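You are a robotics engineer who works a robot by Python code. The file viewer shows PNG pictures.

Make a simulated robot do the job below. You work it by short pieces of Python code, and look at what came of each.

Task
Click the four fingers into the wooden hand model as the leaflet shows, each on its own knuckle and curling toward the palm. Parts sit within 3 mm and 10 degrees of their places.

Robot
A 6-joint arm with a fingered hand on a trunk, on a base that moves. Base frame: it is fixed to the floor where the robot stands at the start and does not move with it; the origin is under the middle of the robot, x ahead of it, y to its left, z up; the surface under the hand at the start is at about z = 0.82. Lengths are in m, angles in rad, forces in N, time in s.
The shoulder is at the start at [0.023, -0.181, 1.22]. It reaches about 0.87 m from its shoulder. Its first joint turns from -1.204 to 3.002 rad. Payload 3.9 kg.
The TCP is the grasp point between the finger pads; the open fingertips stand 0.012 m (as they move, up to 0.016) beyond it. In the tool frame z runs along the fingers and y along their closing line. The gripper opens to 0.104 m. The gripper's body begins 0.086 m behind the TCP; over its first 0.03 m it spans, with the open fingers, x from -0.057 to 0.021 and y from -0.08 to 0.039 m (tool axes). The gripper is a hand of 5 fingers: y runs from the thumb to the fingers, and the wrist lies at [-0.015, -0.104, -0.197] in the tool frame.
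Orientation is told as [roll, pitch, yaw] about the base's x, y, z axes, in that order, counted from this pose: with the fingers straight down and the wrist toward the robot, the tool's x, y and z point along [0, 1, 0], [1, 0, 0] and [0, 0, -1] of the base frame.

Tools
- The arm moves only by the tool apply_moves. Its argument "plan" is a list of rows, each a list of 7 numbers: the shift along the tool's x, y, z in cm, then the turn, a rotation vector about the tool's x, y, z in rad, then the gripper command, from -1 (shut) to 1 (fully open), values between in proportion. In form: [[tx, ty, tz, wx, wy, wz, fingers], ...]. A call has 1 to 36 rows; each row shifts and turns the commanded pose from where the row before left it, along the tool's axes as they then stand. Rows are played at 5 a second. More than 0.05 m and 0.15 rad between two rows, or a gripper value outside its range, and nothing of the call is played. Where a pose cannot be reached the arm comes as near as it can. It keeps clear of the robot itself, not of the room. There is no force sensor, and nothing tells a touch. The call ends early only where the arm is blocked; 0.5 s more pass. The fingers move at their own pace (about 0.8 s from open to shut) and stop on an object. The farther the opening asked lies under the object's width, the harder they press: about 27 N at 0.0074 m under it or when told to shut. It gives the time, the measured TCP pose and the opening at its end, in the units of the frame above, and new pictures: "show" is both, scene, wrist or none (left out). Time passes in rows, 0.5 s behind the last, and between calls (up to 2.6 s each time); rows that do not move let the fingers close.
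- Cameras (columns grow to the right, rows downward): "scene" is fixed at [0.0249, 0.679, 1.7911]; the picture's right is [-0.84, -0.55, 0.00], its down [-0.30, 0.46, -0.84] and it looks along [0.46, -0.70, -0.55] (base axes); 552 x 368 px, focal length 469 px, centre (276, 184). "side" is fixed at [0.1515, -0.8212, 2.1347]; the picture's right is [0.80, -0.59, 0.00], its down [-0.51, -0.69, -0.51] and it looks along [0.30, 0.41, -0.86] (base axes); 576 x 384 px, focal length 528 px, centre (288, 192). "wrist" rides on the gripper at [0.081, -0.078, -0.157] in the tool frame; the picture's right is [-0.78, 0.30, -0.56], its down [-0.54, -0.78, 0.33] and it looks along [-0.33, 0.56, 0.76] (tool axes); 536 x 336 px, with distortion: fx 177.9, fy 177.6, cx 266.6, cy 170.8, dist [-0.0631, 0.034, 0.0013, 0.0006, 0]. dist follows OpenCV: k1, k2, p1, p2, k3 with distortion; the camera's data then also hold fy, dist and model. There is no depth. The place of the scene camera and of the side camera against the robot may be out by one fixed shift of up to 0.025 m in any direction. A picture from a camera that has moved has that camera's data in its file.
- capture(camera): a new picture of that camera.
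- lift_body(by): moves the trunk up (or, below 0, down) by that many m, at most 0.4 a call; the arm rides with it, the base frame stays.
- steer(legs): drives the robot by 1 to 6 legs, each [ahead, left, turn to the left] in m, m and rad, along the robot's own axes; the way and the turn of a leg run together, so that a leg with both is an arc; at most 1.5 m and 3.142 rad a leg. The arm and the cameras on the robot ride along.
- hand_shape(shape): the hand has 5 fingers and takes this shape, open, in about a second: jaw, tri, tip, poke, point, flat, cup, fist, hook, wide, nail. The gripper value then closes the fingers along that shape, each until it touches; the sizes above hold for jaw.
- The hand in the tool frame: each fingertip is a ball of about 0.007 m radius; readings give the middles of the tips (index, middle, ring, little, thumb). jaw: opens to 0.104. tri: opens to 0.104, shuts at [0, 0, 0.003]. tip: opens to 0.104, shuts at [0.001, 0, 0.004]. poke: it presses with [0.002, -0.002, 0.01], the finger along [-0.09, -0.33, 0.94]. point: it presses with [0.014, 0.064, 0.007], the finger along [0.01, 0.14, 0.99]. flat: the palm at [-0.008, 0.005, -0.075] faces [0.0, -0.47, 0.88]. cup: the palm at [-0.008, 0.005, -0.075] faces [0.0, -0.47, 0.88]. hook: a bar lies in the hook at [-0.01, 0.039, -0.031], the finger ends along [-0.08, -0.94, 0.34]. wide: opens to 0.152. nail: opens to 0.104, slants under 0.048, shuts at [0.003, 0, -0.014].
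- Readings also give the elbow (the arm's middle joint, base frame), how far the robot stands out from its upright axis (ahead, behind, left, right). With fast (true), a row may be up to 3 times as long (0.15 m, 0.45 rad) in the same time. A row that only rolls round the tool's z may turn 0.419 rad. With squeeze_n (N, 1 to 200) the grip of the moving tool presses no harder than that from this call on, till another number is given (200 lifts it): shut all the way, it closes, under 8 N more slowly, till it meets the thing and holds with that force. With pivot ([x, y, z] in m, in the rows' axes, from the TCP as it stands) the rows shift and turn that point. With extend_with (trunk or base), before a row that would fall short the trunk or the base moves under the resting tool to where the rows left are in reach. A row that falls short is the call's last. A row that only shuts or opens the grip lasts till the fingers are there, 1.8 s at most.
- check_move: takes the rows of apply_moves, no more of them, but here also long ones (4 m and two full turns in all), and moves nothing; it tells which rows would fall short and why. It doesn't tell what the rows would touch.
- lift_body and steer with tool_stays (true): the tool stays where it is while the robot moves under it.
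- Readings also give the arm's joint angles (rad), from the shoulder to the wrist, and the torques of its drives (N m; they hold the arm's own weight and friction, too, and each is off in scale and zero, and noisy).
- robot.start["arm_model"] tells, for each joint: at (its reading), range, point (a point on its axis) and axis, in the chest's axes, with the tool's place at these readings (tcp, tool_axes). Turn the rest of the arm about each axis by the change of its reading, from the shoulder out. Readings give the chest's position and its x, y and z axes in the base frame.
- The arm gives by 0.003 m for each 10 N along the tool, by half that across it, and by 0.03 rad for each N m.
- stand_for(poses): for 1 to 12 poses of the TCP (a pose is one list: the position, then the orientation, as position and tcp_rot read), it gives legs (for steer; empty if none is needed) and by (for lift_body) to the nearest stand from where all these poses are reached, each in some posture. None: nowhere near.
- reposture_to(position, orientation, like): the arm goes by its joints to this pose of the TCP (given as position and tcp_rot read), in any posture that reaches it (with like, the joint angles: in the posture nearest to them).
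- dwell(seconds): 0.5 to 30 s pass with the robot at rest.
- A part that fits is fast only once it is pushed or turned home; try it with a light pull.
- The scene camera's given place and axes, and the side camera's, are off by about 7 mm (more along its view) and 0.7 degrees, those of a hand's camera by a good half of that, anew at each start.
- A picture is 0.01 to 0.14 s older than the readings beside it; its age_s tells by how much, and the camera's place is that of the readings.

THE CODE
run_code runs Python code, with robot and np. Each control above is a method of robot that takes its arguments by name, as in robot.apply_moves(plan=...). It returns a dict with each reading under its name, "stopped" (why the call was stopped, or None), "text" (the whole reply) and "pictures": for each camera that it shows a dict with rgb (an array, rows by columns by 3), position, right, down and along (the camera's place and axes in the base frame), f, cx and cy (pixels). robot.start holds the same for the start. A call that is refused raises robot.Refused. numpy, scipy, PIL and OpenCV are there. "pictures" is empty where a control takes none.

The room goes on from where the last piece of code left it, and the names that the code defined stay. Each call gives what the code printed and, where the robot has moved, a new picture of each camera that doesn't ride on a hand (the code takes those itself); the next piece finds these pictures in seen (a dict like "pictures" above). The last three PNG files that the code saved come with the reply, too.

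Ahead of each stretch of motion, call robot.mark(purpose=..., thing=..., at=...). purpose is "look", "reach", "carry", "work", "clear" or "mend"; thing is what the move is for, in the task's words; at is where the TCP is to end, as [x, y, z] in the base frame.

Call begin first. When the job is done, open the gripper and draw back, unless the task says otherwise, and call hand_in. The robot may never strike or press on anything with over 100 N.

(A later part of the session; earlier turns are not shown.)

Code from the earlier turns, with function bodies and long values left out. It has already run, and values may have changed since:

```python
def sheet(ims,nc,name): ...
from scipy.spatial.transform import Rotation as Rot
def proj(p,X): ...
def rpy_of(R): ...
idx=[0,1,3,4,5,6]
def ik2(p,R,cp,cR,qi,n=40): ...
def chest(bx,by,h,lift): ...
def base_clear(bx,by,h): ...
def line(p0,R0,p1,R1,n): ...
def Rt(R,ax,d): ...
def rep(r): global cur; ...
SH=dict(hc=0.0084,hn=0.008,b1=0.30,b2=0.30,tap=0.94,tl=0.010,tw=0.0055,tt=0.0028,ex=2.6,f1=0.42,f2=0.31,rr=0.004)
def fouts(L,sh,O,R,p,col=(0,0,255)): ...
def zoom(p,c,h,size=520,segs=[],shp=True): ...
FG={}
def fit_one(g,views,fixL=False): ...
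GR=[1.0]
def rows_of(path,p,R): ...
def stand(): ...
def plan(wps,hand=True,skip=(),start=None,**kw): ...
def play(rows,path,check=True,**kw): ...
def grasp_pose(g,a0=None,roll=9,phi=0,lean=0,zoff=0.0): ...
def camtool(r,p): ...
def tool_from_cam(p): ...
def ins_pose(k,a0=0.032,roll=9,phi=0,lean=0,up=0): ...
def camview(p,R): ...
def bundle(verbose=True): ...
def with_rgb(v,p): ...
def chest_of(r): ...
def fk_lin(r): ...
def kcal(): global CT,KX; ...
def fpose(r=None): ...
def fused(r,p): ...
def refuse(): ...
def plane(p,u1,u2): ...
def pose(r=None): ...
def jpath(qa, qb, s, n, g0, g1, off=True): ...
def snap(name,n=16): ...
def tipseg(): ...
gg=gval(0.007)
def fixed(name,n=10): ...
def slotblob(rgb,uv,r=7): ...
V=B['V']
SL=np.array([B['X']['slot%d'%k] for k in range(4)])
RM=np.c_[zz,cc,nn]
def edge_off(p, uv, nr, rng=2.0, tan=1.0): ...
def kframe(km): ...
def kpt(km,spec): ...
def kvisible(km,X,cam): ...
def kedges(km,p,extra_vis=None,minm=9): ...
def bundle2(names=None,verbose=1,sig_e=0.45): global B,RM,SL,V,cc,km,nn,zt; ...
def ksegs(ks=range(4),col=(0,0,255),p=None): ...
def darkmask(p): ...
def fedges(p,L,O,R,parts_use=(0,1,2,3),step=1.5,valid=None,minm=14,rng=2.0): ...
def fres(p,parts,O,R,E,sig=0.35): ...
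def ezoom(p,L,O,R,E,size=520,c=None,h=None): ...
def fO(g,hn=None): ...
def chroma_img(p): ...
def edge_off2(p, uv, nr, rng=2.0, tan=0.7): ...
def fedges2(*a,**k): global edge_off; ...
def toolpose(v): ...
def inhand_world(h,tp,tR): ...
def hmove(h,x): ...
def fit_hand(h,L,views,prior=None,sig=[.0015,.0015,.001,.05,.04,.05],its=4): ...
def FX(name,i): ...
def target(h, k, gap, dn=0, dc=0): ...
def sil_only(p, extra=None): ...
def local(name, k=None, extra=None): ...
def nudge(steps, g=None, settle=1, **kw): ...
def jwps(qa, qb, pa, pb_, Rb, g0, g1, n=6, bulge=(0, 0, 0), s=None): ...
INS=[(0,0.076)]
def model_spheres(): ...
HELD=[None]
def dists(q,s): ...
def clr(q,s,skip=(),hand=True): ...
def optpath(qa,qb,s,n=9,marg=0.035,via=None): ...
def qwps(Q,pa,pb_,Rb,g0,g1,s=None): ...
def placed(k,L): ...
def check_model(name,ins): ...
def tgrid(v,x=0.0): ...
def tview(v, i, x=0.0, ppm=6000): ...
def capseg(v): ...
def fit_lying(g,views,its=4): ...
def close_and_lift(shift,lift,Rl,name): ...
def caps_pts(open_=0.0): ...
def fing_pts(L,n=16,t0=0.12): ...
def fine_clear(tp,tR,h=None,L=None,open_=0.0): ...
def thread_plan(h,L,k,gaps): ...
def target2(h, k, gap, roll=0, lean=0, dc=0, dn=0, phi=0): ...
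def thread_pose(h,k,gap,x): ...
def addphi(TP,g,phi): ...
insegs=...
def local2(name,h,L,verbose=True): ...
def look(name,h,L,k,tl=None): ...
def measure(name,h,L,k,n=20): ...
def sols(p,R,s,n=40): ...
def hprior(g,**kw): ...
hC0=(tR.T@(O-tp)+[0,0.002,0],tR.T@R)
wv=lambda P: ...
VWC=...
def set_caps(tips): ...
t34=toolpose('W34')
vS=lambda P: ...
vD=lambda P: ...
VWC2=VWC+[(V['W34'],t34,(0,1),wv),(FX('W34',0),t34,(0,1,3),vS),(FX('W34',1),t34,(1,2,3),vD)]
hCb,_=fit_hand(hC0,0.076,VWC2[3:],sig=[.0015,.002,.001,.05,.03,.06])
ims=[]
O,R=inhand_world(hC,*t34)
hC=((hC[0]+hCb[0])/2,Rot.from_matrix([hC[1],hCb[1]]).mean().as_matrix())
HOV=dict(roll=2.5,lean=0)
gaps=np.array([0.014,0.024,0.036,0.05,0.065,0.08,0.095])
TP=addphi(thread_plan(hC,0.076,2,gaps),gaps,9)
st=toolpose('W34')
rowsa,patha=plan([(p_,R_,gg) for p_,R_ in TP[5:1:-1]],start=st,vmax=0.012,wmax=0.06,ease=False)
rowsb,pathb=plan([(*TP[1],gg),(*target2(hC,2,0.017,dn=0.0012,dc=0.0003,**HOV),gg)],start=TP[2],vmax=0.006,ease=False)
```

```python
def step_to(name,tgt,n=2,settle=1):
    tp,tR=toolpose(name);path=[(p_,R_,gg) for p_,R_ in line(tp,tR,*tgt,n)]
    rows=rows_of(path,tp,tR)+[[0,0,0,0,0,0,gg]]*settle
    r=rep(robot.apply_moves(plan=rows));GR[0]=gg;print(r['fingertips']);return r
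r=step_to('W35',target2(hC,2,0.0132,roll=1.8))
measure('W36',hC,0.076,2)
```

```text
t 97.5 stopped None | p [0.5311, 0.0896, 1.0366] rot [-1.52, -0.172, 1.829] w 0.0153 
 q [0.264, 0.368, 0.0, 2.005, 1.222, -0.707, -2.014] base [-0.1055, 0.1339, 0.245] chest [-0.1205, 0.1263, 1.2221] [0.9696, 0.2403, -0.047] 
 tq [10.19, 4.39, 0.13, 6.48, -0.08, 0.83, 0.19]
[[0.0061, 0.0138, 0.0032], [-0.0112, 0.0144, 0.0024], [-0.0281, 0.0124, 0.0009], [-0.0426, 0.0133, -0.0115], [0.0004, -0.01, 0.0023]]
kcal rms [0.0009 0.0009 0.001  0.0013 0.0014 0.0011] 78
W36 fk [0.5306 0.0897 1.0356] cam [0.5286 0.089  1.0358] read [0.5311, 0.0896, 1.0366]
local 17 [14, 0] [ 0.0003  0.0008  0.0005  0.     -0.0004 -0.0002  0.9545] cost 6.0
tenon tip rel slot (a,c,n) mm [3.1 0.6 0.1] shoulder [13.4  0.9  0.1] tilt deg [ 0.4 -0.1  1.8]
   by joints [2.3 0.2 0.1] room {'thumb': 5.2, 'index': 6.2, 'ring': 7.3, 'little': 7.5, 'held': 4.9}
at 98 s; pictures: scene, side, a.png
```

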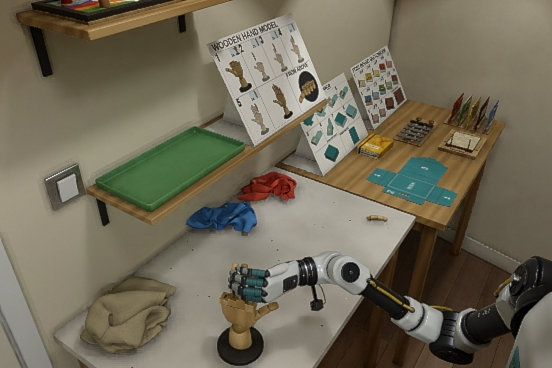

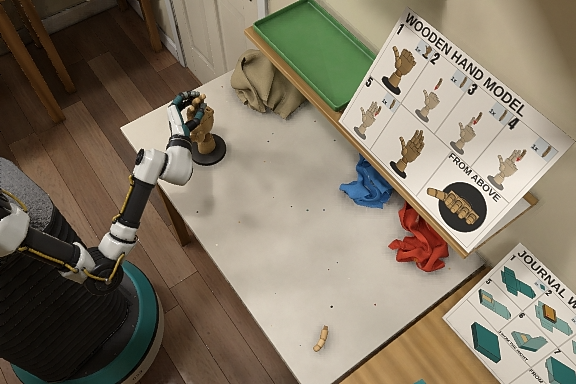

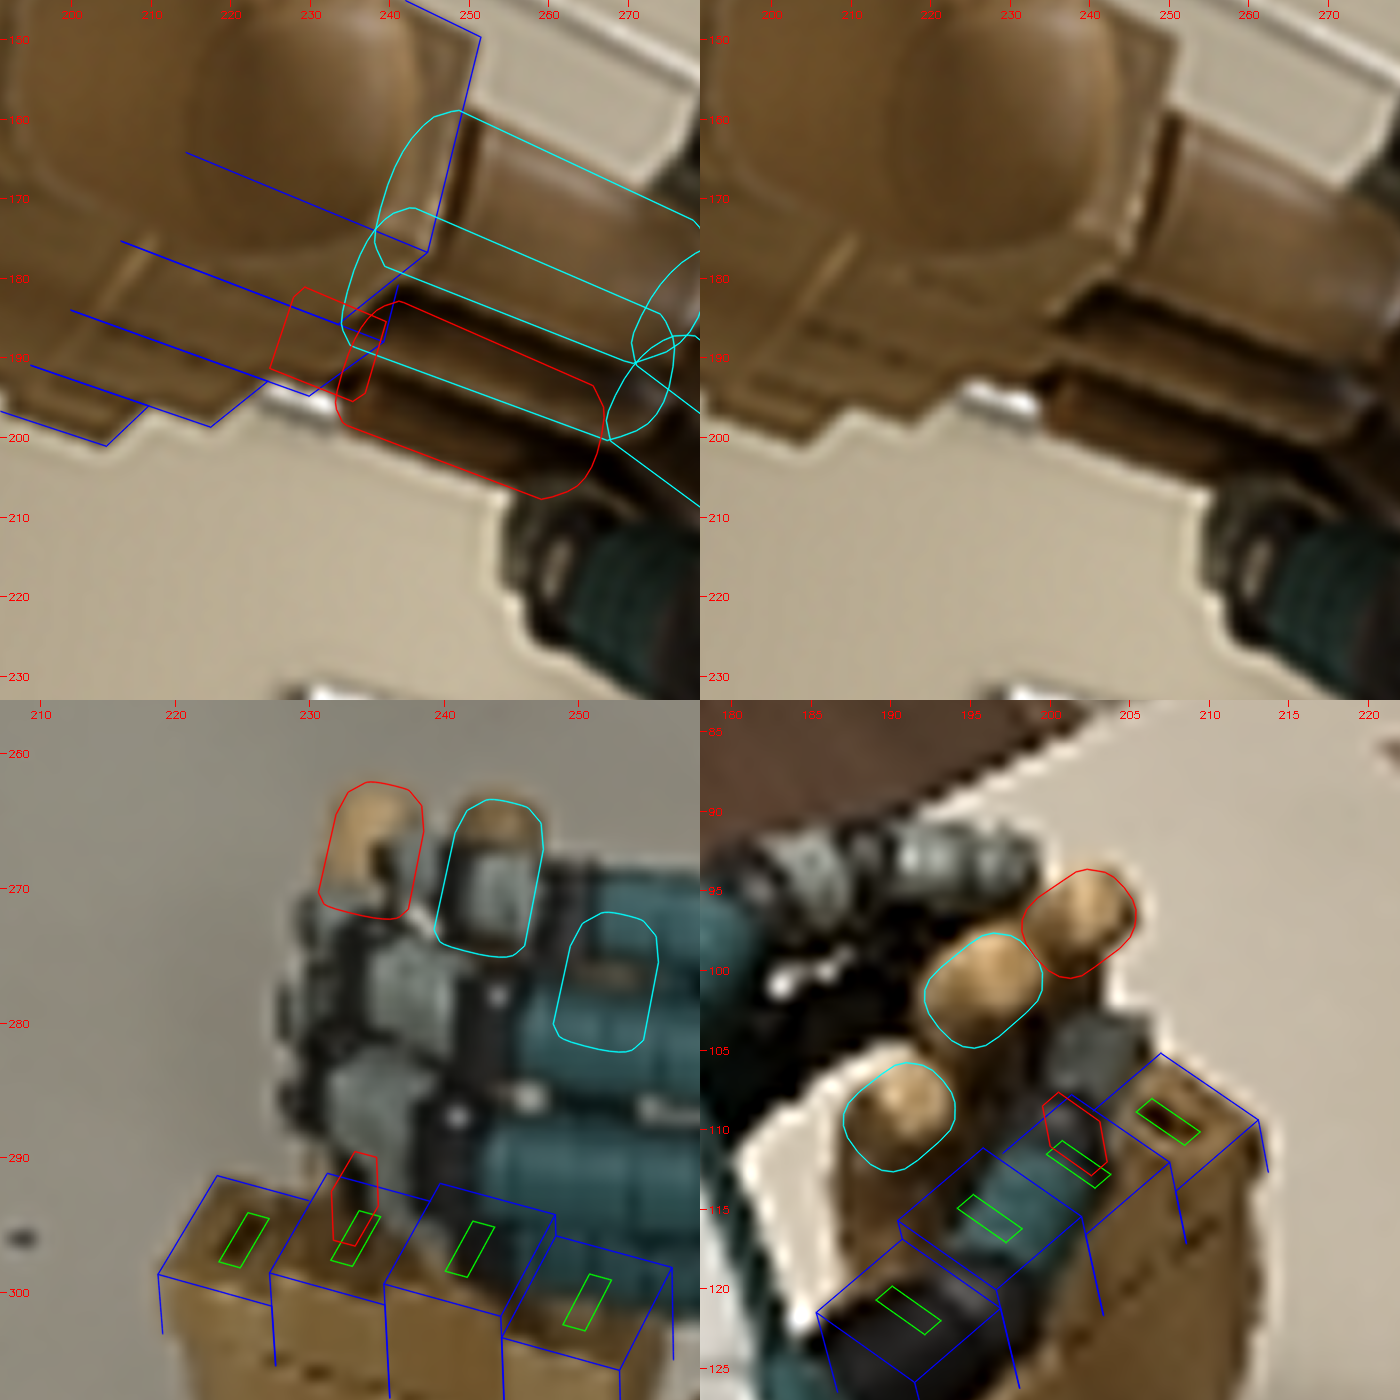

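```python
robot.mark(purpose='work',thing='ring finger',at=[float(v) for v in target(hC,2,0)[0]])
tp,tR=toolpose('W36')
path=[(*target2(hC,2,g_,roll=ro,dc=0.0001,dn=-0.0001),gg) for g_,ro in((0.0122,1.7),(0.0102,1.5),(0.0078,1.0),(0.005,0.5))]
r=rep(robot.apply_moves(plan=rows_of(path,tp,tR)+[[0,0,0,0,0,0,gg]]));print(r['fingertips'])
measure('W37',hC,0.076,2)
```

```text
t 99.0 stopped None | p [0.5288, 0.0904, 1.0289] rot [-1.521, -0.147, 1.823] w 0.0157 
 q [0.251, 0.351, 0.0, 2.007, 1.197, -0.716, -2.037] base [-0.1054, 0.1339, 0.245] chest [-0.1204, 0.1263, 1.222] [0.9696, 0.2403, -0.0471] 
 tq [10.28, 3.91, 0.14, 6.92, -0.17, 0.8, 0.27]
[[0.0061, 0.0138, 0.0032], [-0.0112, 0.0144, 0.0024], [-0.0281, 0.0124, 0.0009], [-0.0426, 0.0133, -0.0115], [0.0004, -0.01, 0.0023]]
kcal rms [0.0009 0.0009 0.001  0.0013 0.0014 0.0011] 80
W37 fk [0.5285 0.0911 1.0272] cam [0.5285 0.0899 1.0283] read [0.5288, 0.0904, 1.0289]
local 17 [8, 0] [ 0.0004  0.0007  0.0004  0.0001 -0.0004 -0.0001  0.7759] cost 5.9
tenon tip rel slot (a,c,n) mm [-5.1  0.  -1.3] shoulder [ 5.2  0.1 -1.3] tilt deg [ 0.  -0.   0.4]
   by joints [-6.2 -0.6 -1.6] room {'thumb': 4.1, 'index': 6.6, 'middle': 8.3, 'ring': 5.7, 'little': 4.5, 'held': 3.5}
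at 99 s; pictures: scene, side, a.png
```

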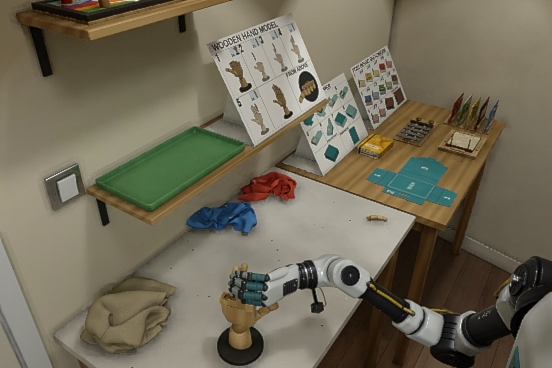

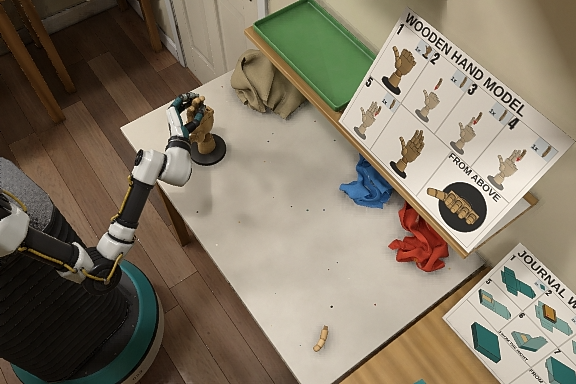

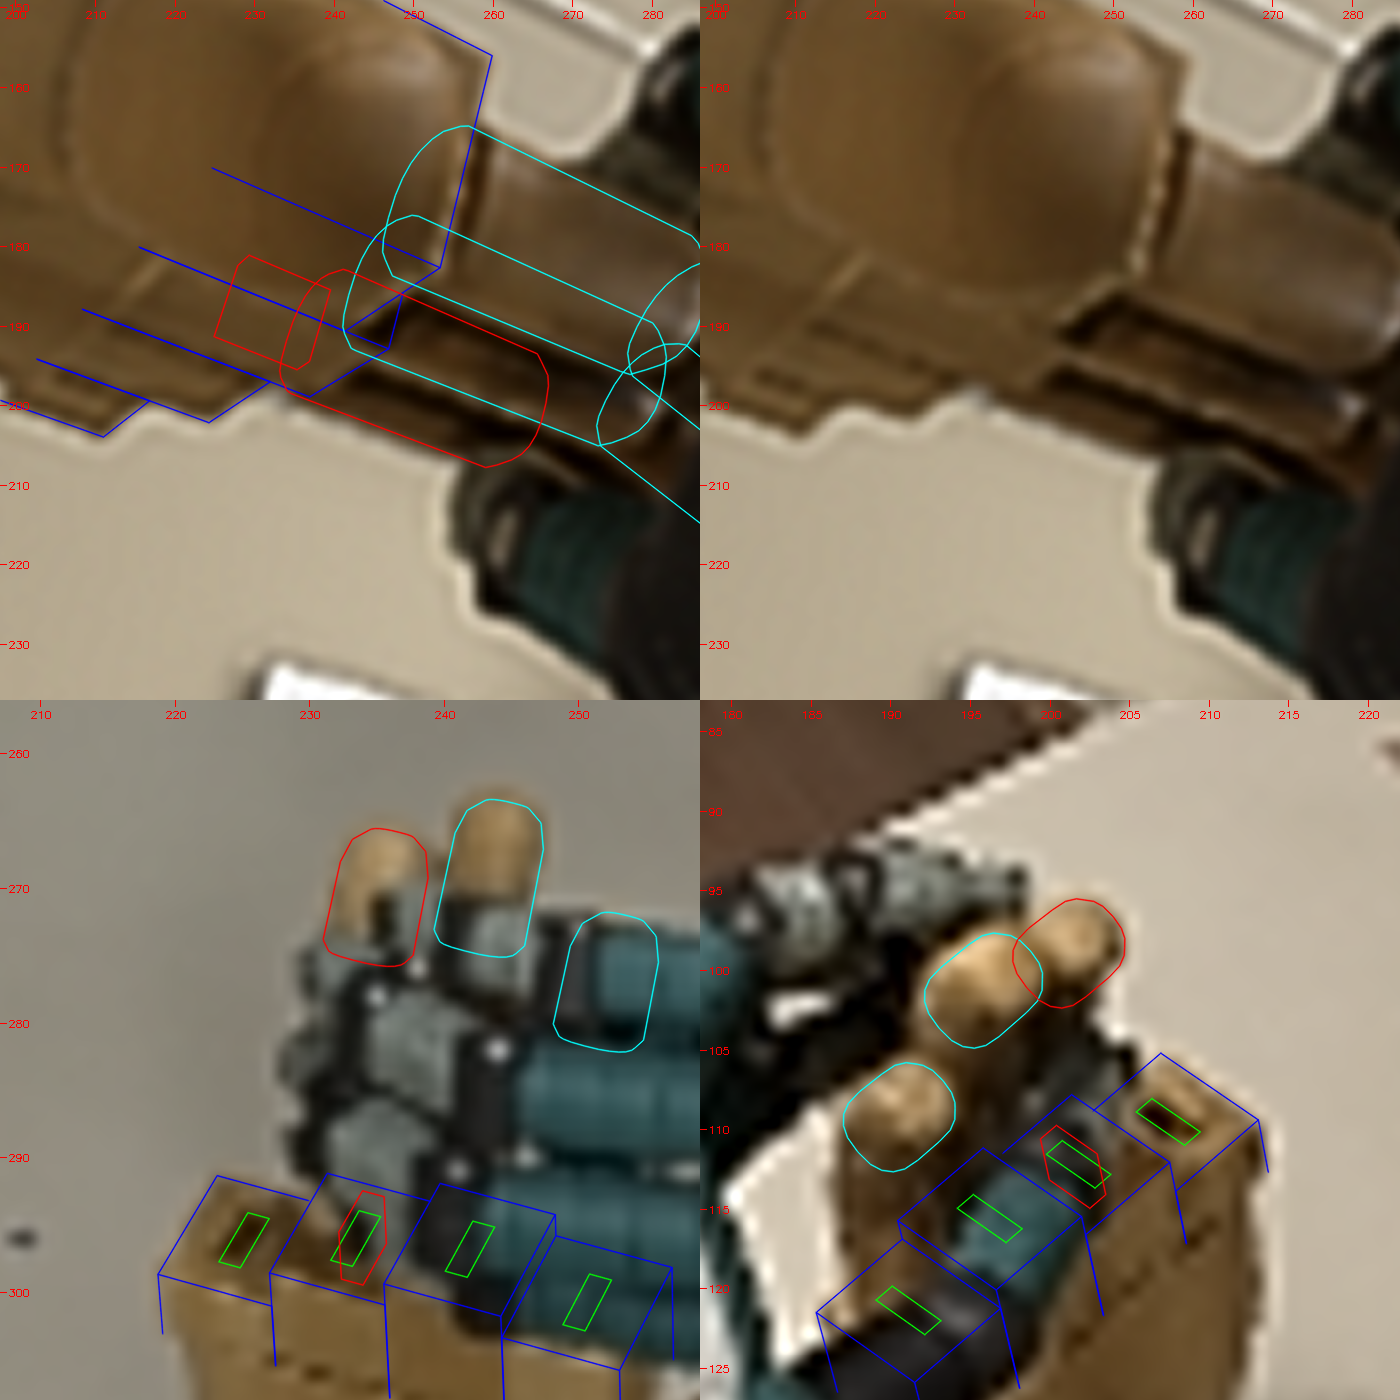

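```python
tp,tR=toolpose('W37')
path=[(*target2(hC,2,g_,roll=ro,dc=0.0,dn=dn_),gg) for g_,ro,dn_ in((0.003,0.2,-0.001),(0.0005,0,-0.0007),(-0.002,0,-0.0006),(-0.0042,0,-0.0006),(-0.0062,0,-0.0006),(-0.0078,0,-0.0006))]
r=rep(robot.apply_moves(plan=rows_of(path,tp,tR)+[[0,0,0,0,0,0,gg]]));print(r['fingertips'])
measure('W38',hC,0.076,2)
```

```text
t 100.6 stopped None | p [0.5292, 0.091, 1.0208] rot [-1.532, -0.145, 1.82] w 0.0157 
 q [0.246, 0.34, 0.0, 1.984, 1.22, -0.7, -2.087] base [-0.1054, 0.1339, 0.245] chest [-0.1225, 0.1251, 1.2231] [0.9696, 0.2402, -0.0458] 
 tq [4.15, 3.33, 0.05, 2.8, -0.02, -1.2, 0.56]
[[0.0042, 0.0138, 0.0031], [-0.0115, 0.0156, 0.0026], [-0.0281, 0.0124, 0.0009], [-0.0426, 0.0133, -0.0115], [-0.0018, -0.0107, 0.0021]]
kcal rms [0.0009 0.0009 0.001  0.0012 0.0014 0.0011] 82
W38 fk [0.529  0.0912 1.0207] cam [0.5284 0.0909 1.0198] read [0.5292, 0.091, 1.0208]
local 15 [2, 0] [-0.0003  0.      0.0006 -0.0002  0.     -0.0002  0.1299] cost 2.0
tenon tip rel slot (a,c,n) mm [-12.9  -0.7  -0. ] shoulder [-2.6 -0.6 -0.1] tilt deg [-0.3  0.6  0.3]
   by joints [-12.7  -0.5  -0.5] room {'thumb': 3.6, 'index': 7.8, 'middle': 7.8, 'ring': 4.8, 'little': 1.0, 'held': 4.5}
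at 101 s; pictures: scene, side, a.png
```

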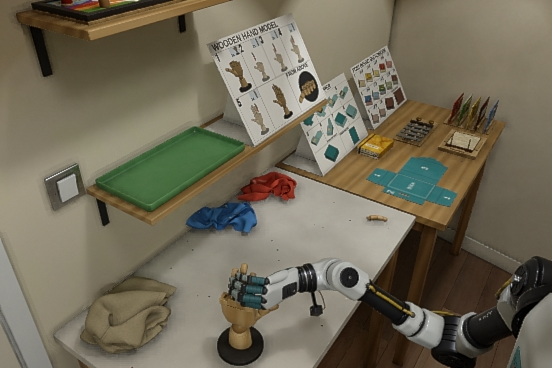

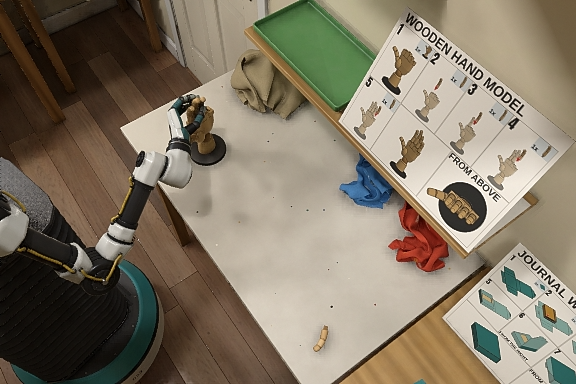

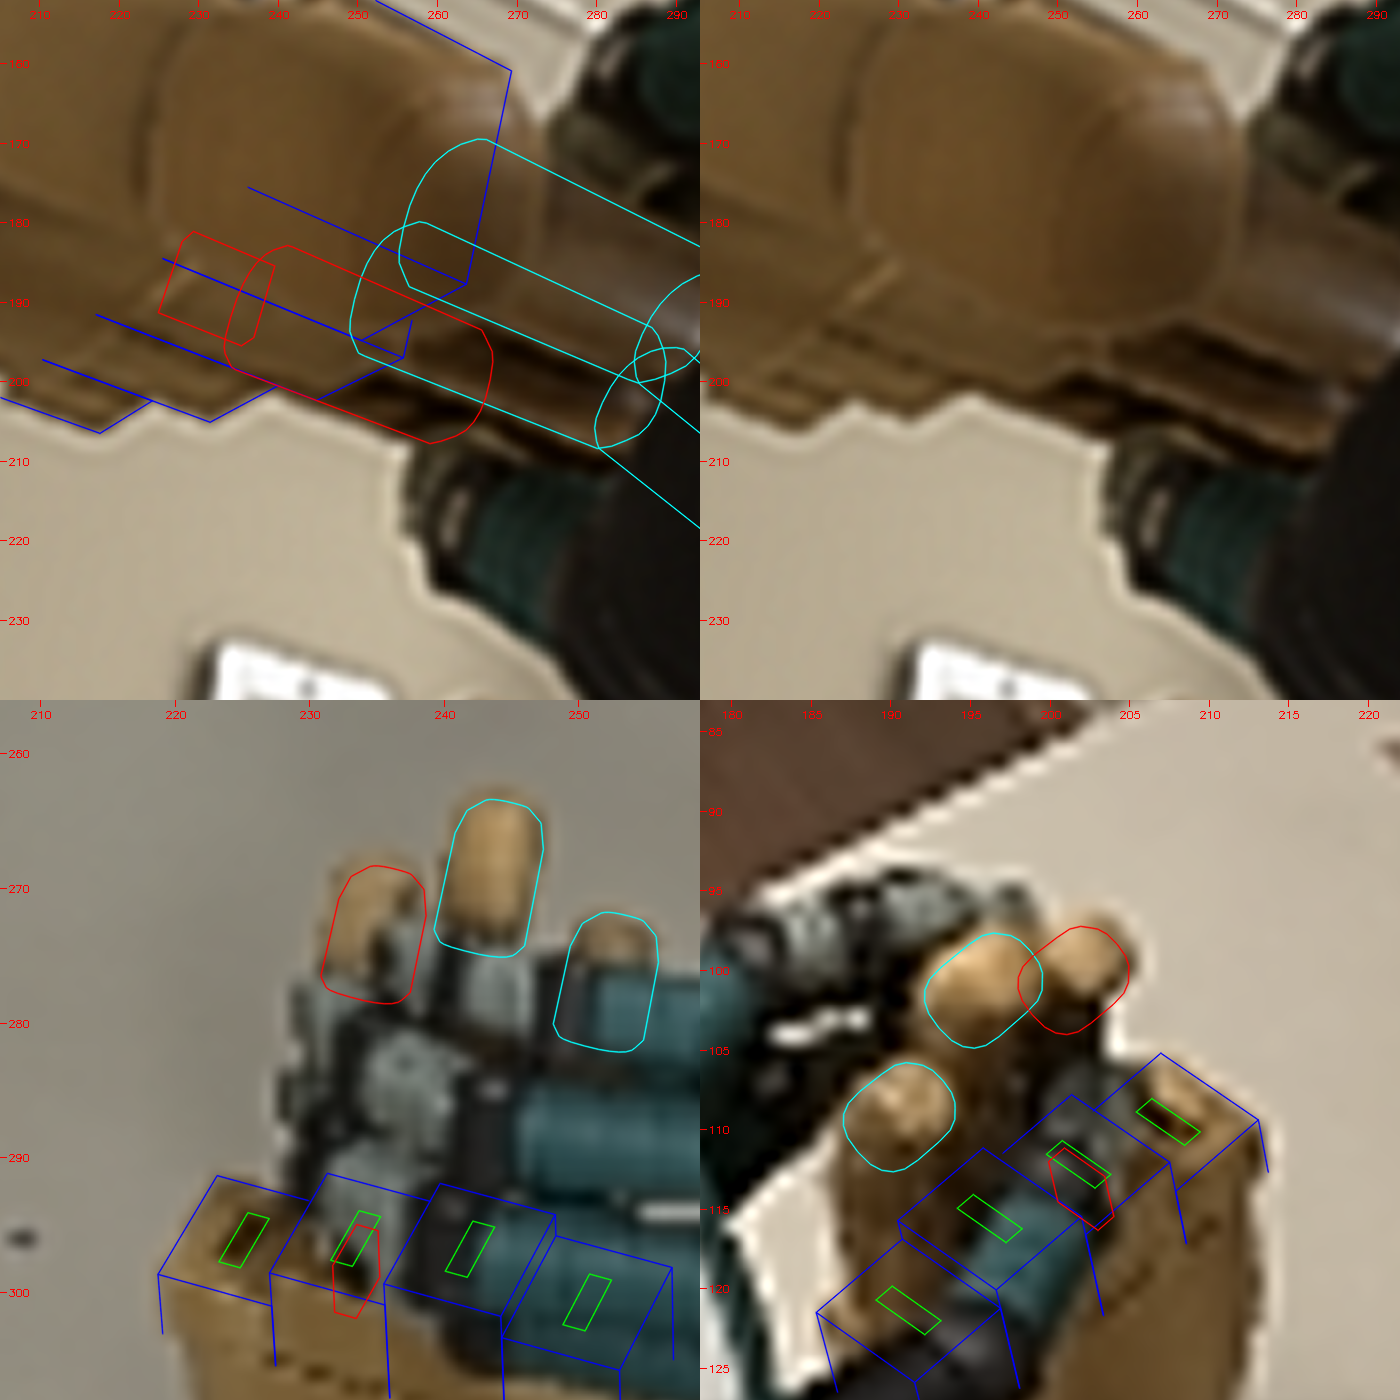

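```python
r=nudge([(3,0,0),(3,0,0),(3.3,0,0)])
print(r['fingertips'],r['joint torques'])
measure('W39',hC,0.076,2)
```

```text
t 101.5 stopped None | p [0.5304, 0.091, 1.0237] rot [-1.523, -0.143, 1.819] w 0.0157 
 q [0.25, 0.344, 0.0, 1.995, 1.199, -0.714, -2.056] base [-0.1055, 0.1339, 0.245] chest [-0.1206, 0.1256, 1.2226] [0.9696, 0.2403, -0.0471] 
 tq [11.74, 3.73, 0.16, 7.67, 0.06, 1.06, 0.26]
[[0.0062, 0.0135, 0.0024], [-0.0119, 0.0139, 0.0034], [-0.0275, 0.0109, 0.0008], [-0.0426, 0.0133, -0.0115], [-0.0002, -0.0111, 0.0018]] [11.74, 3.73, 0.16, 7.67, 0.06, 1.06, 0.26]
kcal rms [0.0009 0.0009 0.001  0.0012 0.0014 0.0011] 84
W39 fk [0.5299 0.0908 1.0227] cam [0.5291 0.0914 1.0225] read [0.5304, 0.091, 1.0237]
local 16 [3, 0] [-0.0002 -0.0002  0.0005 -0.0003 -0.0002 -0.0001  0.5065] cost 4.6
tenon tip rel slot (a,c,n) mm [-10.8  -0.3  -0.1] shoulder [-0.5 -0.3 -0.1] tilt deg [-0.2 -0.   0.1]
   by joints [-10.7   0.3  -0.3] room {'thumb': 4.0, 'index': 7.8, 'middle': 8.4, 'ring': 5.9, 'little': 2.4, 'held': 4.7}
at 102 s; pictures: scene, side, a.png
```

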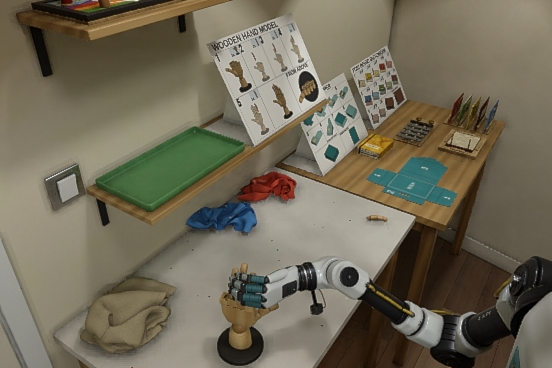

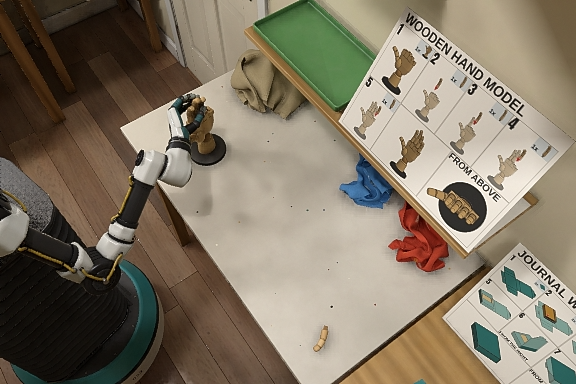

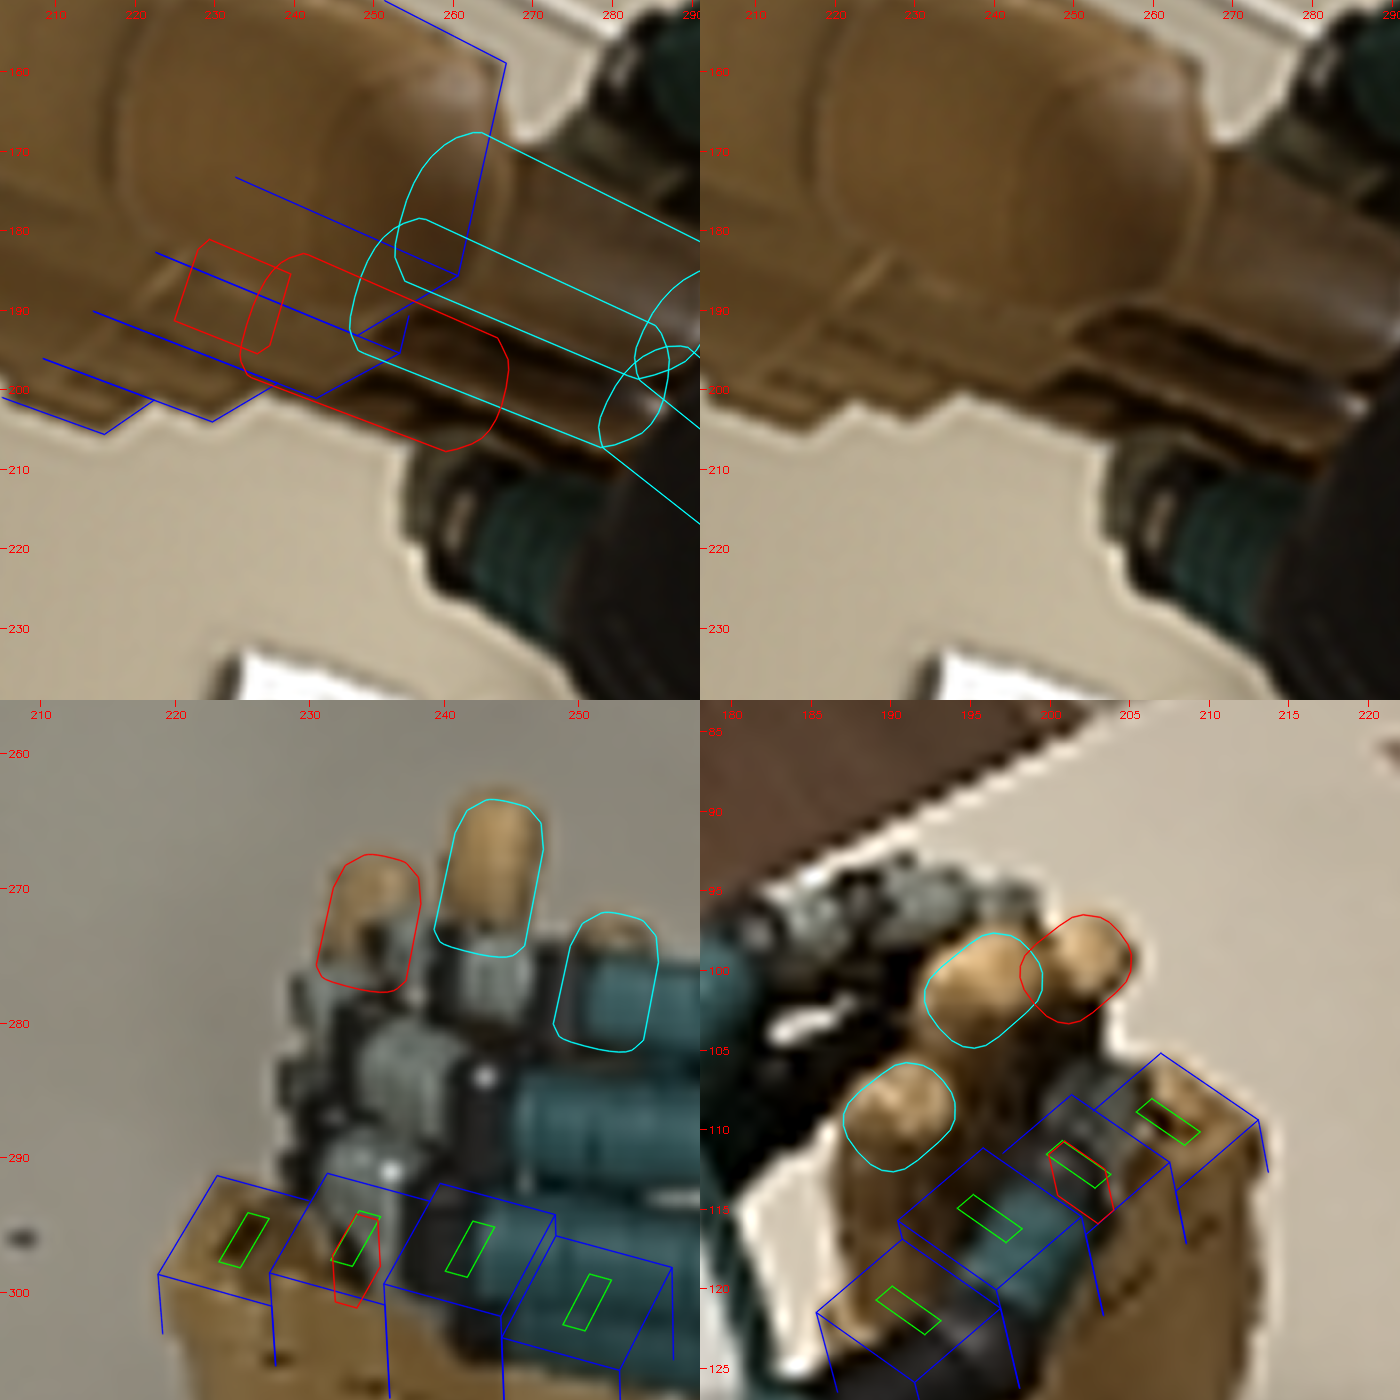

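```python
r=nudge([(1.3,0,0)],settle=0)
print(r['fingertips'],r['joint torques'])
measure('W40',hC,0.076,2)
ims=[]
for nm in ('W38','W39','W40'):
    p=FX(nm,0);ims.append(zoom(p,(238,272),14,500,fouts(0.076,SH,SL[2],RM,p,(255,0,0))[3:]+insegs(p)[2::3]))
sheet(ims,3,'a.png')
```

```text
t 101.9 stopped None | p [0.5292, 0.0905, 1.0236] rot [-1.52, -0.142, 1.821] w 0.0156 
 q [0.251, 0.347, 0.0, 1.998, 1.199, -0.716, -2.053] base [-0.1055, 0.1339, 0.245] chest [-0.1203, 0.1258, 1.2226] [0.9695, 0.2403, -0.0473] 
 tq [12.22, 5.08, 0.16, 8.22, 0.0, 1.64, 0.23]
[[0.0062, 0.0135, 0.0024], [-0.0119, 0.0139, 0.0034], [-0.0267, 0.011, 0.0], [-0.0426, 0.0133, -0.0115], [0.0015, -0.0111, 0.0021]] [12.22, 5.08, 0.16, 8.22, 0.0, 1.64, 0.23]
kcal rms [0.0009 0.0008 0.001  0.0013 0.0014 0.0011] 86
W40 fk [0.5298 0.0907 1.0241] cam [0.5283 0.0916 1.0243] read [0.5292, 0.0905, 1.0236]
local 15 [5, 0] [-0.0004  0.0001  0.0002 -0.0001  0.     -0.0002  0.5401] cost 3.8
tenon tip rel slot (a,c,n) mm [-9.5  0.1 -0.3] shoulder [ 0.8  0.1 -0.3] tilt deg [-0.1 -0.   0. ]
   by joints [-9.3  0.4 -0.4] room {'thumb': 4.4, 'index': 7.4, 'middle': 8.3, 'ring': 5.7, 'little': 2.8, 'held': 4.5}
at 102 s; pictures: scene, side, a.png
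```

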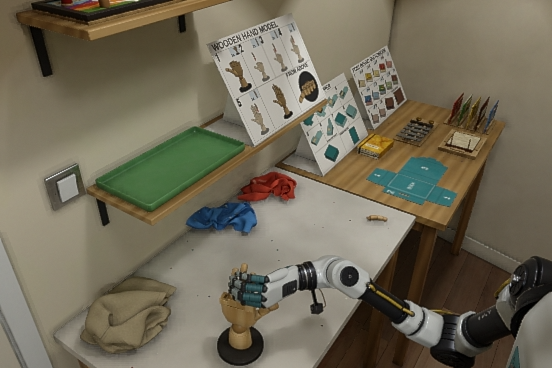

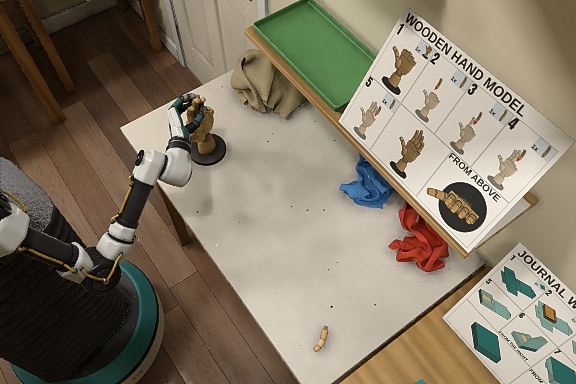

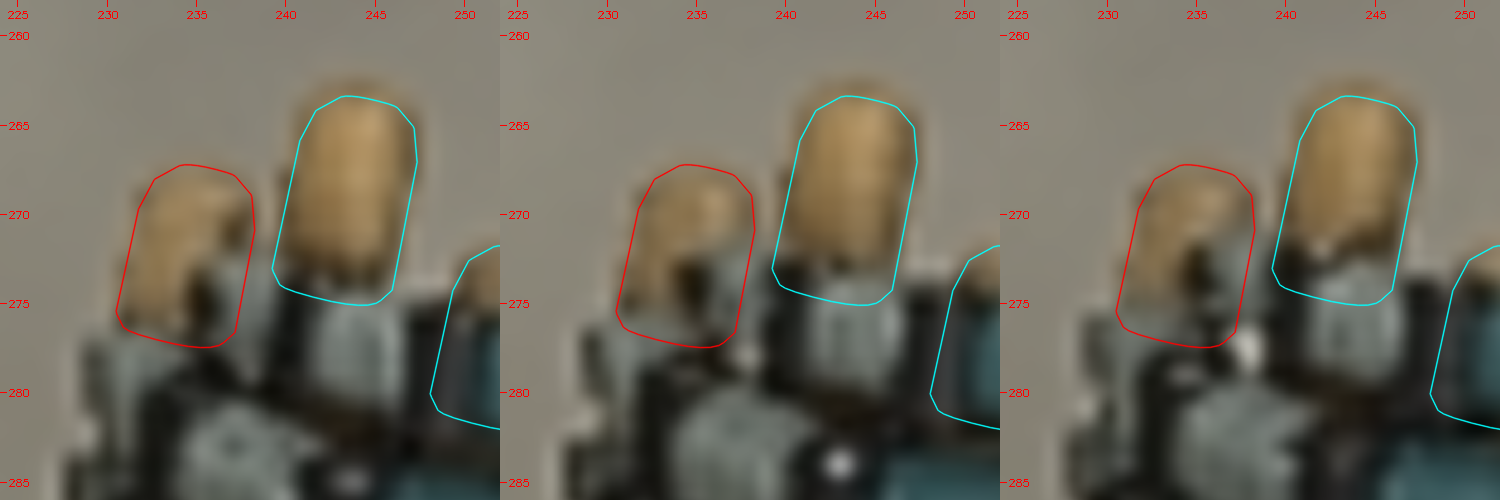

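```python
INS[:]=[(0,0.076),(1,0.0875),(2,0.076)];MS=model_spheres();HELD[0]=None
fixed('X40',20);sS,sD=FX('X40',0),FX('X40',1)
LD=0.0595
gD,Es=fit_lying([0.466,-0.563,-2.464,LD],[(sS,(1,2,3),None),(sD,(1,2,3),None)])
print('free L',fit_one(gD.copy(),[(sS,'S'),(sD,'D')]))
ims=[]
for p in (sS,sD):
    c=proj(p,fO(gD)[0]+fO(gD)[1]@[0.025,0.004,0])[0]
    ims+=[zoom(p,c,20,500),zoom(p,c,20,500,fouts(LD,SH,*fO(gD),p,(255,0,0)))]
sheet(ims,2,'a.png')
set_caps([[0.006, 0.012, 0.0032], [-0.0112, 0.0115, 0.0024], [-0.027, 0.0095, 0.0009], [-0.0426, 0.0115, -0.0115], [0.0005, -0.0108, 0.0016]])
for a0 in (0.024,0.027,0.030):
 for roll in (0,4,8):
  for phi in (0,4,8):
    h=hprior(gD,a0=a0,roll=roll,phi=phi)
    o=[]
    for gap in (0,0.014):
        c=fine_clear(*target2(h,3,gap),h,LD);o.append({str(a)[:3]:round(float(v)*1e3,1) for a,v in c.items() if v<0.010 and a!='held'})
    print(a0,roll,phi,o)
```

```text
[ 0.4664 -0.5626 -2.4628  0.0595]
free L [ 0.466  -0.563  -2.4629  0.0584]
0.024 0 0 [{'thu': 1.6, 'ind': 4.8, 'mid': 8.5, 'rin': 6.3, 'lit': 4.9, 'pal': 1.3, 'bod': 9.6}, {'thu': 1.6, 'ind': 8.0, 'mid': 10.0, 'rin': 9.4, 'pal': 7.4}]
0.024 0 4 [{'thu': 1.7, 'ind': 5.0, 'mid': 9.1, 'rin': 7.8, 'lit': 6.2, 'pal': 4.3}, {'thu': 1.3, 'ind': 7.7, 'pal': 7.6}]
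0.024 0 8 [{'thu': 1.7, 'ind': 5.2, 'mid': 9.7, 'rin': 9.4, 'lit': 7.8, 'pal': 6.5}, {'thu': 1.1, 'ind': 7.4, 'pal': 8.1}]
0.024 4 0 [{'thu': 1.5, 'ind': 6.0, 'mid': 8.0, 'rin': 5.2, 'lit': 2.3, 'pal': 0.6, 'bod': 7.1}, {'thu': 1.8, 'ind': 8.3, 'mid': 9.7, 'rin': 8.3, 'lit': 9.7, 'pal': 7.6}]
0.024 4 4 [{'thu': 1.6, 'ind': 6.1, 'mid': 8.6, 'rin': 6.7, 'lit': 3.7, 'pal': 5.0}, {'thu': 1.7, 'ind': 7.9, 'rin': 9.8, 'pal': 7.6}]
0.024 4 8 [{'thu': 1.8, 'ind': 6.3, 'mid': 9.2, 'rin': 8.3, 'lit': 5.5, 'pal': 5.7}, {'thu': 1.5, 'ind': 7.6, 'pal': 7.9}]
0.024 8 0 [{'thu': 1.4, 'ind': 7.1, 'mid': 7.5, 'rin': 4.1, 'lit': -0.3, 'pal': -1.5, 'bod': 4.5}, {'thu': 1.6, 'ind': 8.5, 'mid': 9.3, 'rin': 7.1, 'lit': 7.6, 'pal': 7.6}]
0.024 8 4 [{'thu': 1.5, 'ind': 7.3, 'mid': 8.0, 'rin': 5.5, 'lit': 1.3, 'pal': 5.6}, {'thu': 1.9, 'ind': 8.1, 'mid': 9.9, 'rin': 8.5, 'lit': 8.9, 'pal': 7.5}]
0.024 8 8 [{'thu': 1.7, 'ind': 7.4, 'mid': 8.6, 'rin': 7.1, 'lit': 3.4, 'pal': 4.9}, {'thu': 1.8, 'ind': 7.8, 'pal': 7.7}]
0.027 0 0 [{'thu': 1.6, 'ind': 7.3, 'mid': 8.6, 'rin': 7.0, 'lit': 5.9, 'pal': 2.2}, {'thu': 0.9, 'ind': 7.9, 'pal': 7.4}]
0.027 0 4 [{'thu': 1.6, 'ind': 7.6, 'mid': 9.1, 'rin': 8.5, 'lit': 7.2, 'pal': 6.2}, {'thu': 0.6, 'ind': 7.7, 'pal': 8.1}]
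0.027 0 8 [{'thu': 1.6, 'ind': 7.3, 'mid': 9.7, 'lit': 8.8, 'pal': 7.1}, {'thu': 0.3, 'ind': 7.4, 'pal': 8.5}]
0.027 4 0 [{'thu': 1.7, 'ind': 8.1, 'mid': 8.0, 'rin': 5.8, 'lit': 3.5, 'pal': 2.8, 'bod': 9.7}, {'thu': 1.1, 'ind': 8.3, 'rin': 9.0, 'pal': 7.6}]
0.027 4 4 [{'thu': 1.7, 'ind': 7.8, 'mid': 8.5, 'rin': 7.4, 'lit': 4.9, 'pal': 6.6}, {'thu': 1.0, 'ind': 8.0, 'pal': 8.1}]
0.027 4 8 [{'thu': 1.7, 'ind': 7.5, 'mid': 9.1, 'rin': 8.9, 'lit': 6.7, 'pal': 6.3}, {'thu': 0.7, 'ind': 7.8, 'pal': 8.5}]
0.027 8 0 [{'thu': 1.4, 'ind': 8.3, 'mid': 7.4, 'rin': 4.7, 'lit': 1.2, 'pal': 1.4, 'bod': 7.1}, {'thu': 1.3, 'ind': 8.6, 'mid': 10.0, 'rin': 7.9, 'lit': 9.3, 'pal': 7.6}]
0.027 8 4 [{'thu': 1.8, 'ind': 8.0, 'mid': 8.0, 'rin': 6.2, 'lit': 2.8, 'pal': 6.1}, {'thu': 1.2, 'ind': 8.3, 'rin': 9.4, 'pal': 8.0}]
0.027 8 8 [{'thu': 1.8, 'ind': 7.7, 'mid': 8.6, 'rin': 7.7, 'lit': 4.8, 'pal': 5.5}, {'thu': 1.1, 'ind': 7.9, 'pal': 8.2}]
0.03 0 0 [{'thu': 1.6, 'ind': 7.8, 'mid': 8.6, 'rin': 7.7, 'lit': 7.1, 'pal': 3.7}, {'thu': 0.1, 'ind': 8.1, 'pal': 7.4}]
0.03 0 4 [{'thu': 1.8, 'ind': 7.5, 'mid': 9.2, 'rin': 9.2, 'lit': 8.5, 'pal': 7.4}, {'thu': -0.1, 'ind': 7.7, 'pal': 8.2}]
0.03 0 8 [{'thu': 1.8, 'ind': 7.3, 'mid': 9.8, 'pal': 7.0}, {'thu': -0.5, 'ind': 7.4, 'pal': 8.6}]
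0.03 4 0 [{'thu': 1.5, 'ind': 8.2, 'mid': 8.1, 'rin': 6.5, 'lit': 5.0, 'pal': 4.5}, {'thu': 0.3, 'ind': 8.3, 'pal': 7.9}]
0.03 4 4 [{'thu': 1.7, 'ind': 7.9, 'mid': 8.7, 'rin': 8.0, 'lit': 6.5, 'pal': 7.1}, {'thu': 0.1, 'ind': 8.0, 'pal': 8.5}]
0.03 4 8 [{'thu': 1.9, 'ind': 7.7, 'mid': 9.3, 'rin': 9.5, 'lit': 8.3, 'pal': 6.7}, {'thu': 0.0, 'ind': 7.7, 'pal': 8.8}]
0.03 8 0 [{'thu': 1.4, 'ind': 8.5, 'mid': 7.7, 'rin': 5.3, 'lit': 3.0, 'pal': 4.4, 'bod': 9.8}, {'thu': 0.6, 'ind': 8.5, 'rin': 9.1, 'pal': 8.0}]
0.03 8 4 [{'thu': 1.6, 'ind': 8.2, 'mid': 8.3, 'rin': 6.8, 'lit': 4.5, 'pal': 6.6}, {'thu': 0.4, 'ind': 8.2, 'pal': 8.6}]
0.03 8 8 [{'thu': 1.8, 'ind': 7.8, 'mid': 8.9, 'rin': 8.3, 'lit': 6.3, 'pal': 6.1}, {'thu': 0.3, 'ind': 7.9, 'pal': 8.6}]
at 102 s; pictures: a.png
```

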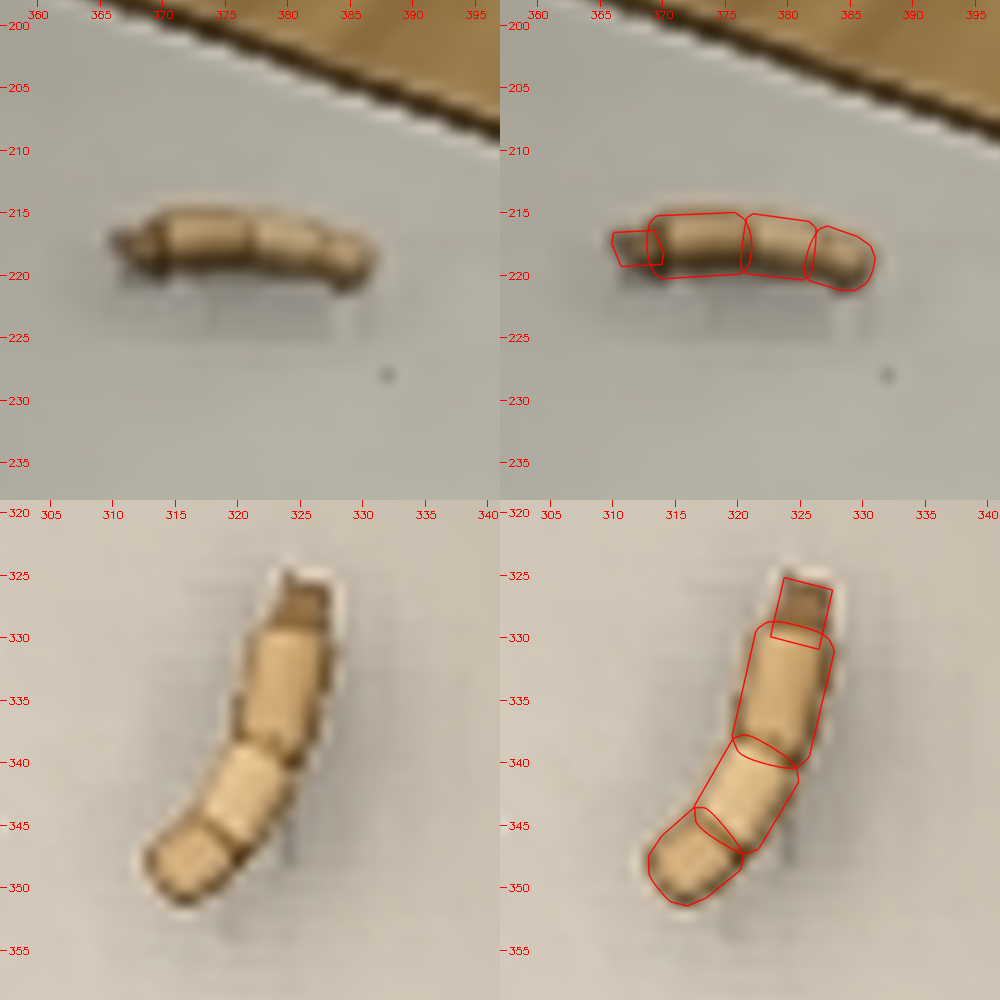

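```python
FG['D']=np.r_[gD[:3],0.059];LD=0.059
GP=dict(a0=0.0265,roll=7,phi=5)
gp,gR=grasp_pose(FG['D'],**GP);print(gp,np.degrees(rpy_of(gR)))
qD=np.array([0.2,1.0,0,1.1,0.6,-0.95,0.7])
for s in [stand(),(-0.105,0.134,0.0,0),(-0.105,0.134,-0.2,0),(-0.05,0.1,0.15,0),(-0.05,0.1,0.245,0),(-0.05,0.05,0.245,0),(-0.08,0.0,0.245,0),(0,0.1,0.245,0),(-0.03,0.08,0.245,0)]:
    q,e,P,sv=ik2(gp,gR,*chest(*s),qD);c=clr(q,s)
    print(np.round(s,3),q[idx].round(2),'e %.4f sv %.3f'%(e,sv),{k:round(float(v),3) for k,v in c.items() if v<0.06},'base',round(base_clear(*s[:3]),3))
tp,tR=toolpose('W40')
for op in (0.017,):
  for dn,da,dc,ty in [(0,0,0,0),(0.01,0.002,0,0),(0.02,0.003,0.001,1),(0.035,0.006,0.001,2),(0.05,0.01,0.001,3),(0.07,0.014,0,4),(0.095,0.016,0,5)]:
    c=fine_clear(tp+RM@[da,dc,-dn],Rt(tR,'y',ty),open_=op);print(' ',dn,{str(a):round(float(v)*1e3,1) for a,v in c.items() if v<0.025})
```

```text
[ 0.4454 -0.5794  0.8324] [  5.       0.     -58.1059]
[-0.106  0.134  0.245  0.   ] [ 0.76  0.94  0.37  0.47 -0.78  0.48] e 0.0461 sv 0.019 {'table': 0.014} base 0.207
[-0.105  0.134  0.     0.   ] [ 0.94  0.65  0.46  0.22 -0.87  0.45] e 0.0527 sv 0.015 {'table': 0.016} base 0.207
[-0.105  0.134 -0.2    0.   ] [ 0.98  0.43  0.56  0.09 -0.93  0.44] e 0.0687 sv 0.004 {'table': 0.026} base 0.207
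[-0.05  0.1   0.15  0.  ] [ 0.21  1.01  1.05  0.56 -0.94  0.92] e 0.0000 sv 0.046 {'table': 0.016} base 0.166
[-0.05   0.1    0.245  0.   ] [-0.22  1.24  1.14  0.78 -0.77  1.2 ] e 0.0001 sv 0.029 {'table': 0.016} base 0.166
[-0.05   0.05   0.245  0.   ] [-0.64  1.48  1.38  0.75 -0.64  1.71] e 0.0036 sv 0.008 {'table': 0.014} base 0.185
[-0.08   0.     0.245  0.   ] [-0.17  1.16  1.43  0.55 -1.01  1.42] e 0.0001 sv 0.039 {'table': 0.016} base 0.215
[0.    0.1   0.245 0.   ] [-0.63  1.38  1.43  0.98 -0.64  1.42] e 0.1377 sv 0.026 {'table': -0.002} base 0.12
[-0.03   0.08   0.245  0.   ] [-1.07  1.74  1.34  0.88 -0.32  1.99] e 0.0399 sv 0.003 {'table': -0.002} base 0.155
  0 {'thumb': 14.8, 'index': 11.6, 'middle': 12.5, 'ring': 13.6, 'little': 16.2, 'palm': 23.3}
  0.01 {'thumb': 16.3, 'index': 13.5, 'middle': 12.8, 'ring': 12.4, 'little': 16.5}
  0.02 {'thumb': 16.2, 'index': 10.5, 'middle': 9.6, 'ring': 10.3, 'little': 18.4}
  0.035 {'thumb': 14.5, 'index': 12.1, 'middle': 13.3, 'ring': 15.4}
  0.05 {'thumb': 14.4, 'index': 13.5, 'middle': 15.3, 'ring': 18.7}
  0.07 {'thumb': 24.1}
  0.095 {}
at 102 s; pictures: none, as the robot has not moved
```

```python
res_=[]
s_now=np.array(stand())
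for bx in (-0.105,-0.07,-0.03,0.0):
  for by in (0.134,0.1,0.05,0.0):
    for hh in (0.245,0.1,0.0,-0.1,-0.2):
        s=(bx,by,hh,0);q,e,P,sv=ik2(gp,gR,*chest(*s),qD)
        if e>1e-3: continue
        q2,e2,_,sv2=ik2(gp+[0,0.01,0.05],gR,*chest(*s),q)
        res_.append((min(sv,sv2),np.hypot(bx-s_now[0],by-s_now[1])+0.3*abs(hh-s_now[2]),s,q[idx].round(2),min(clr(q,s,skip=('table',)).values())))
for x in sorted([x for x in res_ if x[0]>0.05],key=lambda x:x[1])[:14]: print('sv %.3f cost %.3f'%x[:2],x[2],x[3],round(x[4],3))
```

```text
sv 0.056 cost 0.127 (-0.105, 0.05, 0.1, 0) [ 0.56  0.76  0.91  0.26 -1.04  0.82] 0.192
sv 0.057 cost 0.135 (-0.07, 0.05, 0.1, 0) [ 0.33  0.86  1.14  0.37 -1.08  0.94] 0.205
sv 0.058 cost 0.156 (-0.03, 0.1, 0.0, 0) [ 0.48  0.81  1.    0.37 -1.02  0.74] 0.198
sv 0.051 cost 0.157 (-0.105, 0.05, 0.0, 0) [ 0.75  0.61  0.76  0.12 -1.    0.72] 0.179
sv 0.068 cost 0.165 (-0.07, 0.05, 0.0, 0) [ 0.55  0.68  1.03  0.22 -1.09  0.79] 0.17
sv 0.070 cost 0.177 (-0.105, 0.0, 0.1, 0) [ 0.44  0.72  1.15  0.21 -1.16  0.95] 0.171
sv 0.051 cost 0.179 (0.0, 0.134, 0.0, 0) [ 0.43  0.88  0.96  0.49 -0.96  0.69] 0.216
sv 0.060 cost 0.182 (-0.07, 0.0, 0.1, 0) [ 0.24  0.82  1.34  0.3  -1.18  1.07] 0.193
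sv 0.052 cost 0.184 (0.0, 0.1, 0.0, 0) [ 0.28  0.9   1.17  0.46 -1.02  0.85] 0.213
sv 0.058 cost 0.186 (-0.03, 0.1, -0.1, 0) [ 0.68  0.65  0.87  0.23 -1.01  0.62] 0.177
sv 0.065 cost 0.186 (-0.03, 0.05, 0.0, 0) [ 0.33  0.79  1.25  0.32 -1.13  0.9 ] 0.186
sv 0.065 cost 0.195 (-0.07, 0.05, -0.1, 0) [ 0.72  0.53  0.89  0.09 -1.06  0.69] 0.155
sv 0.075 cost 0.207 (-0.105, 0.0, 0.0, 0) [ 0.62  0.56  1.03  0.08 -1.14  0.83] 0.145
sv 0.051 cost 0.208 (0.0, 0.05, 0.0, 0) [ 0.16  0.89  1.39  0.41 -1.11  1.02] 0.209
at 102 s; pictures: none, as the robot has not moved
```

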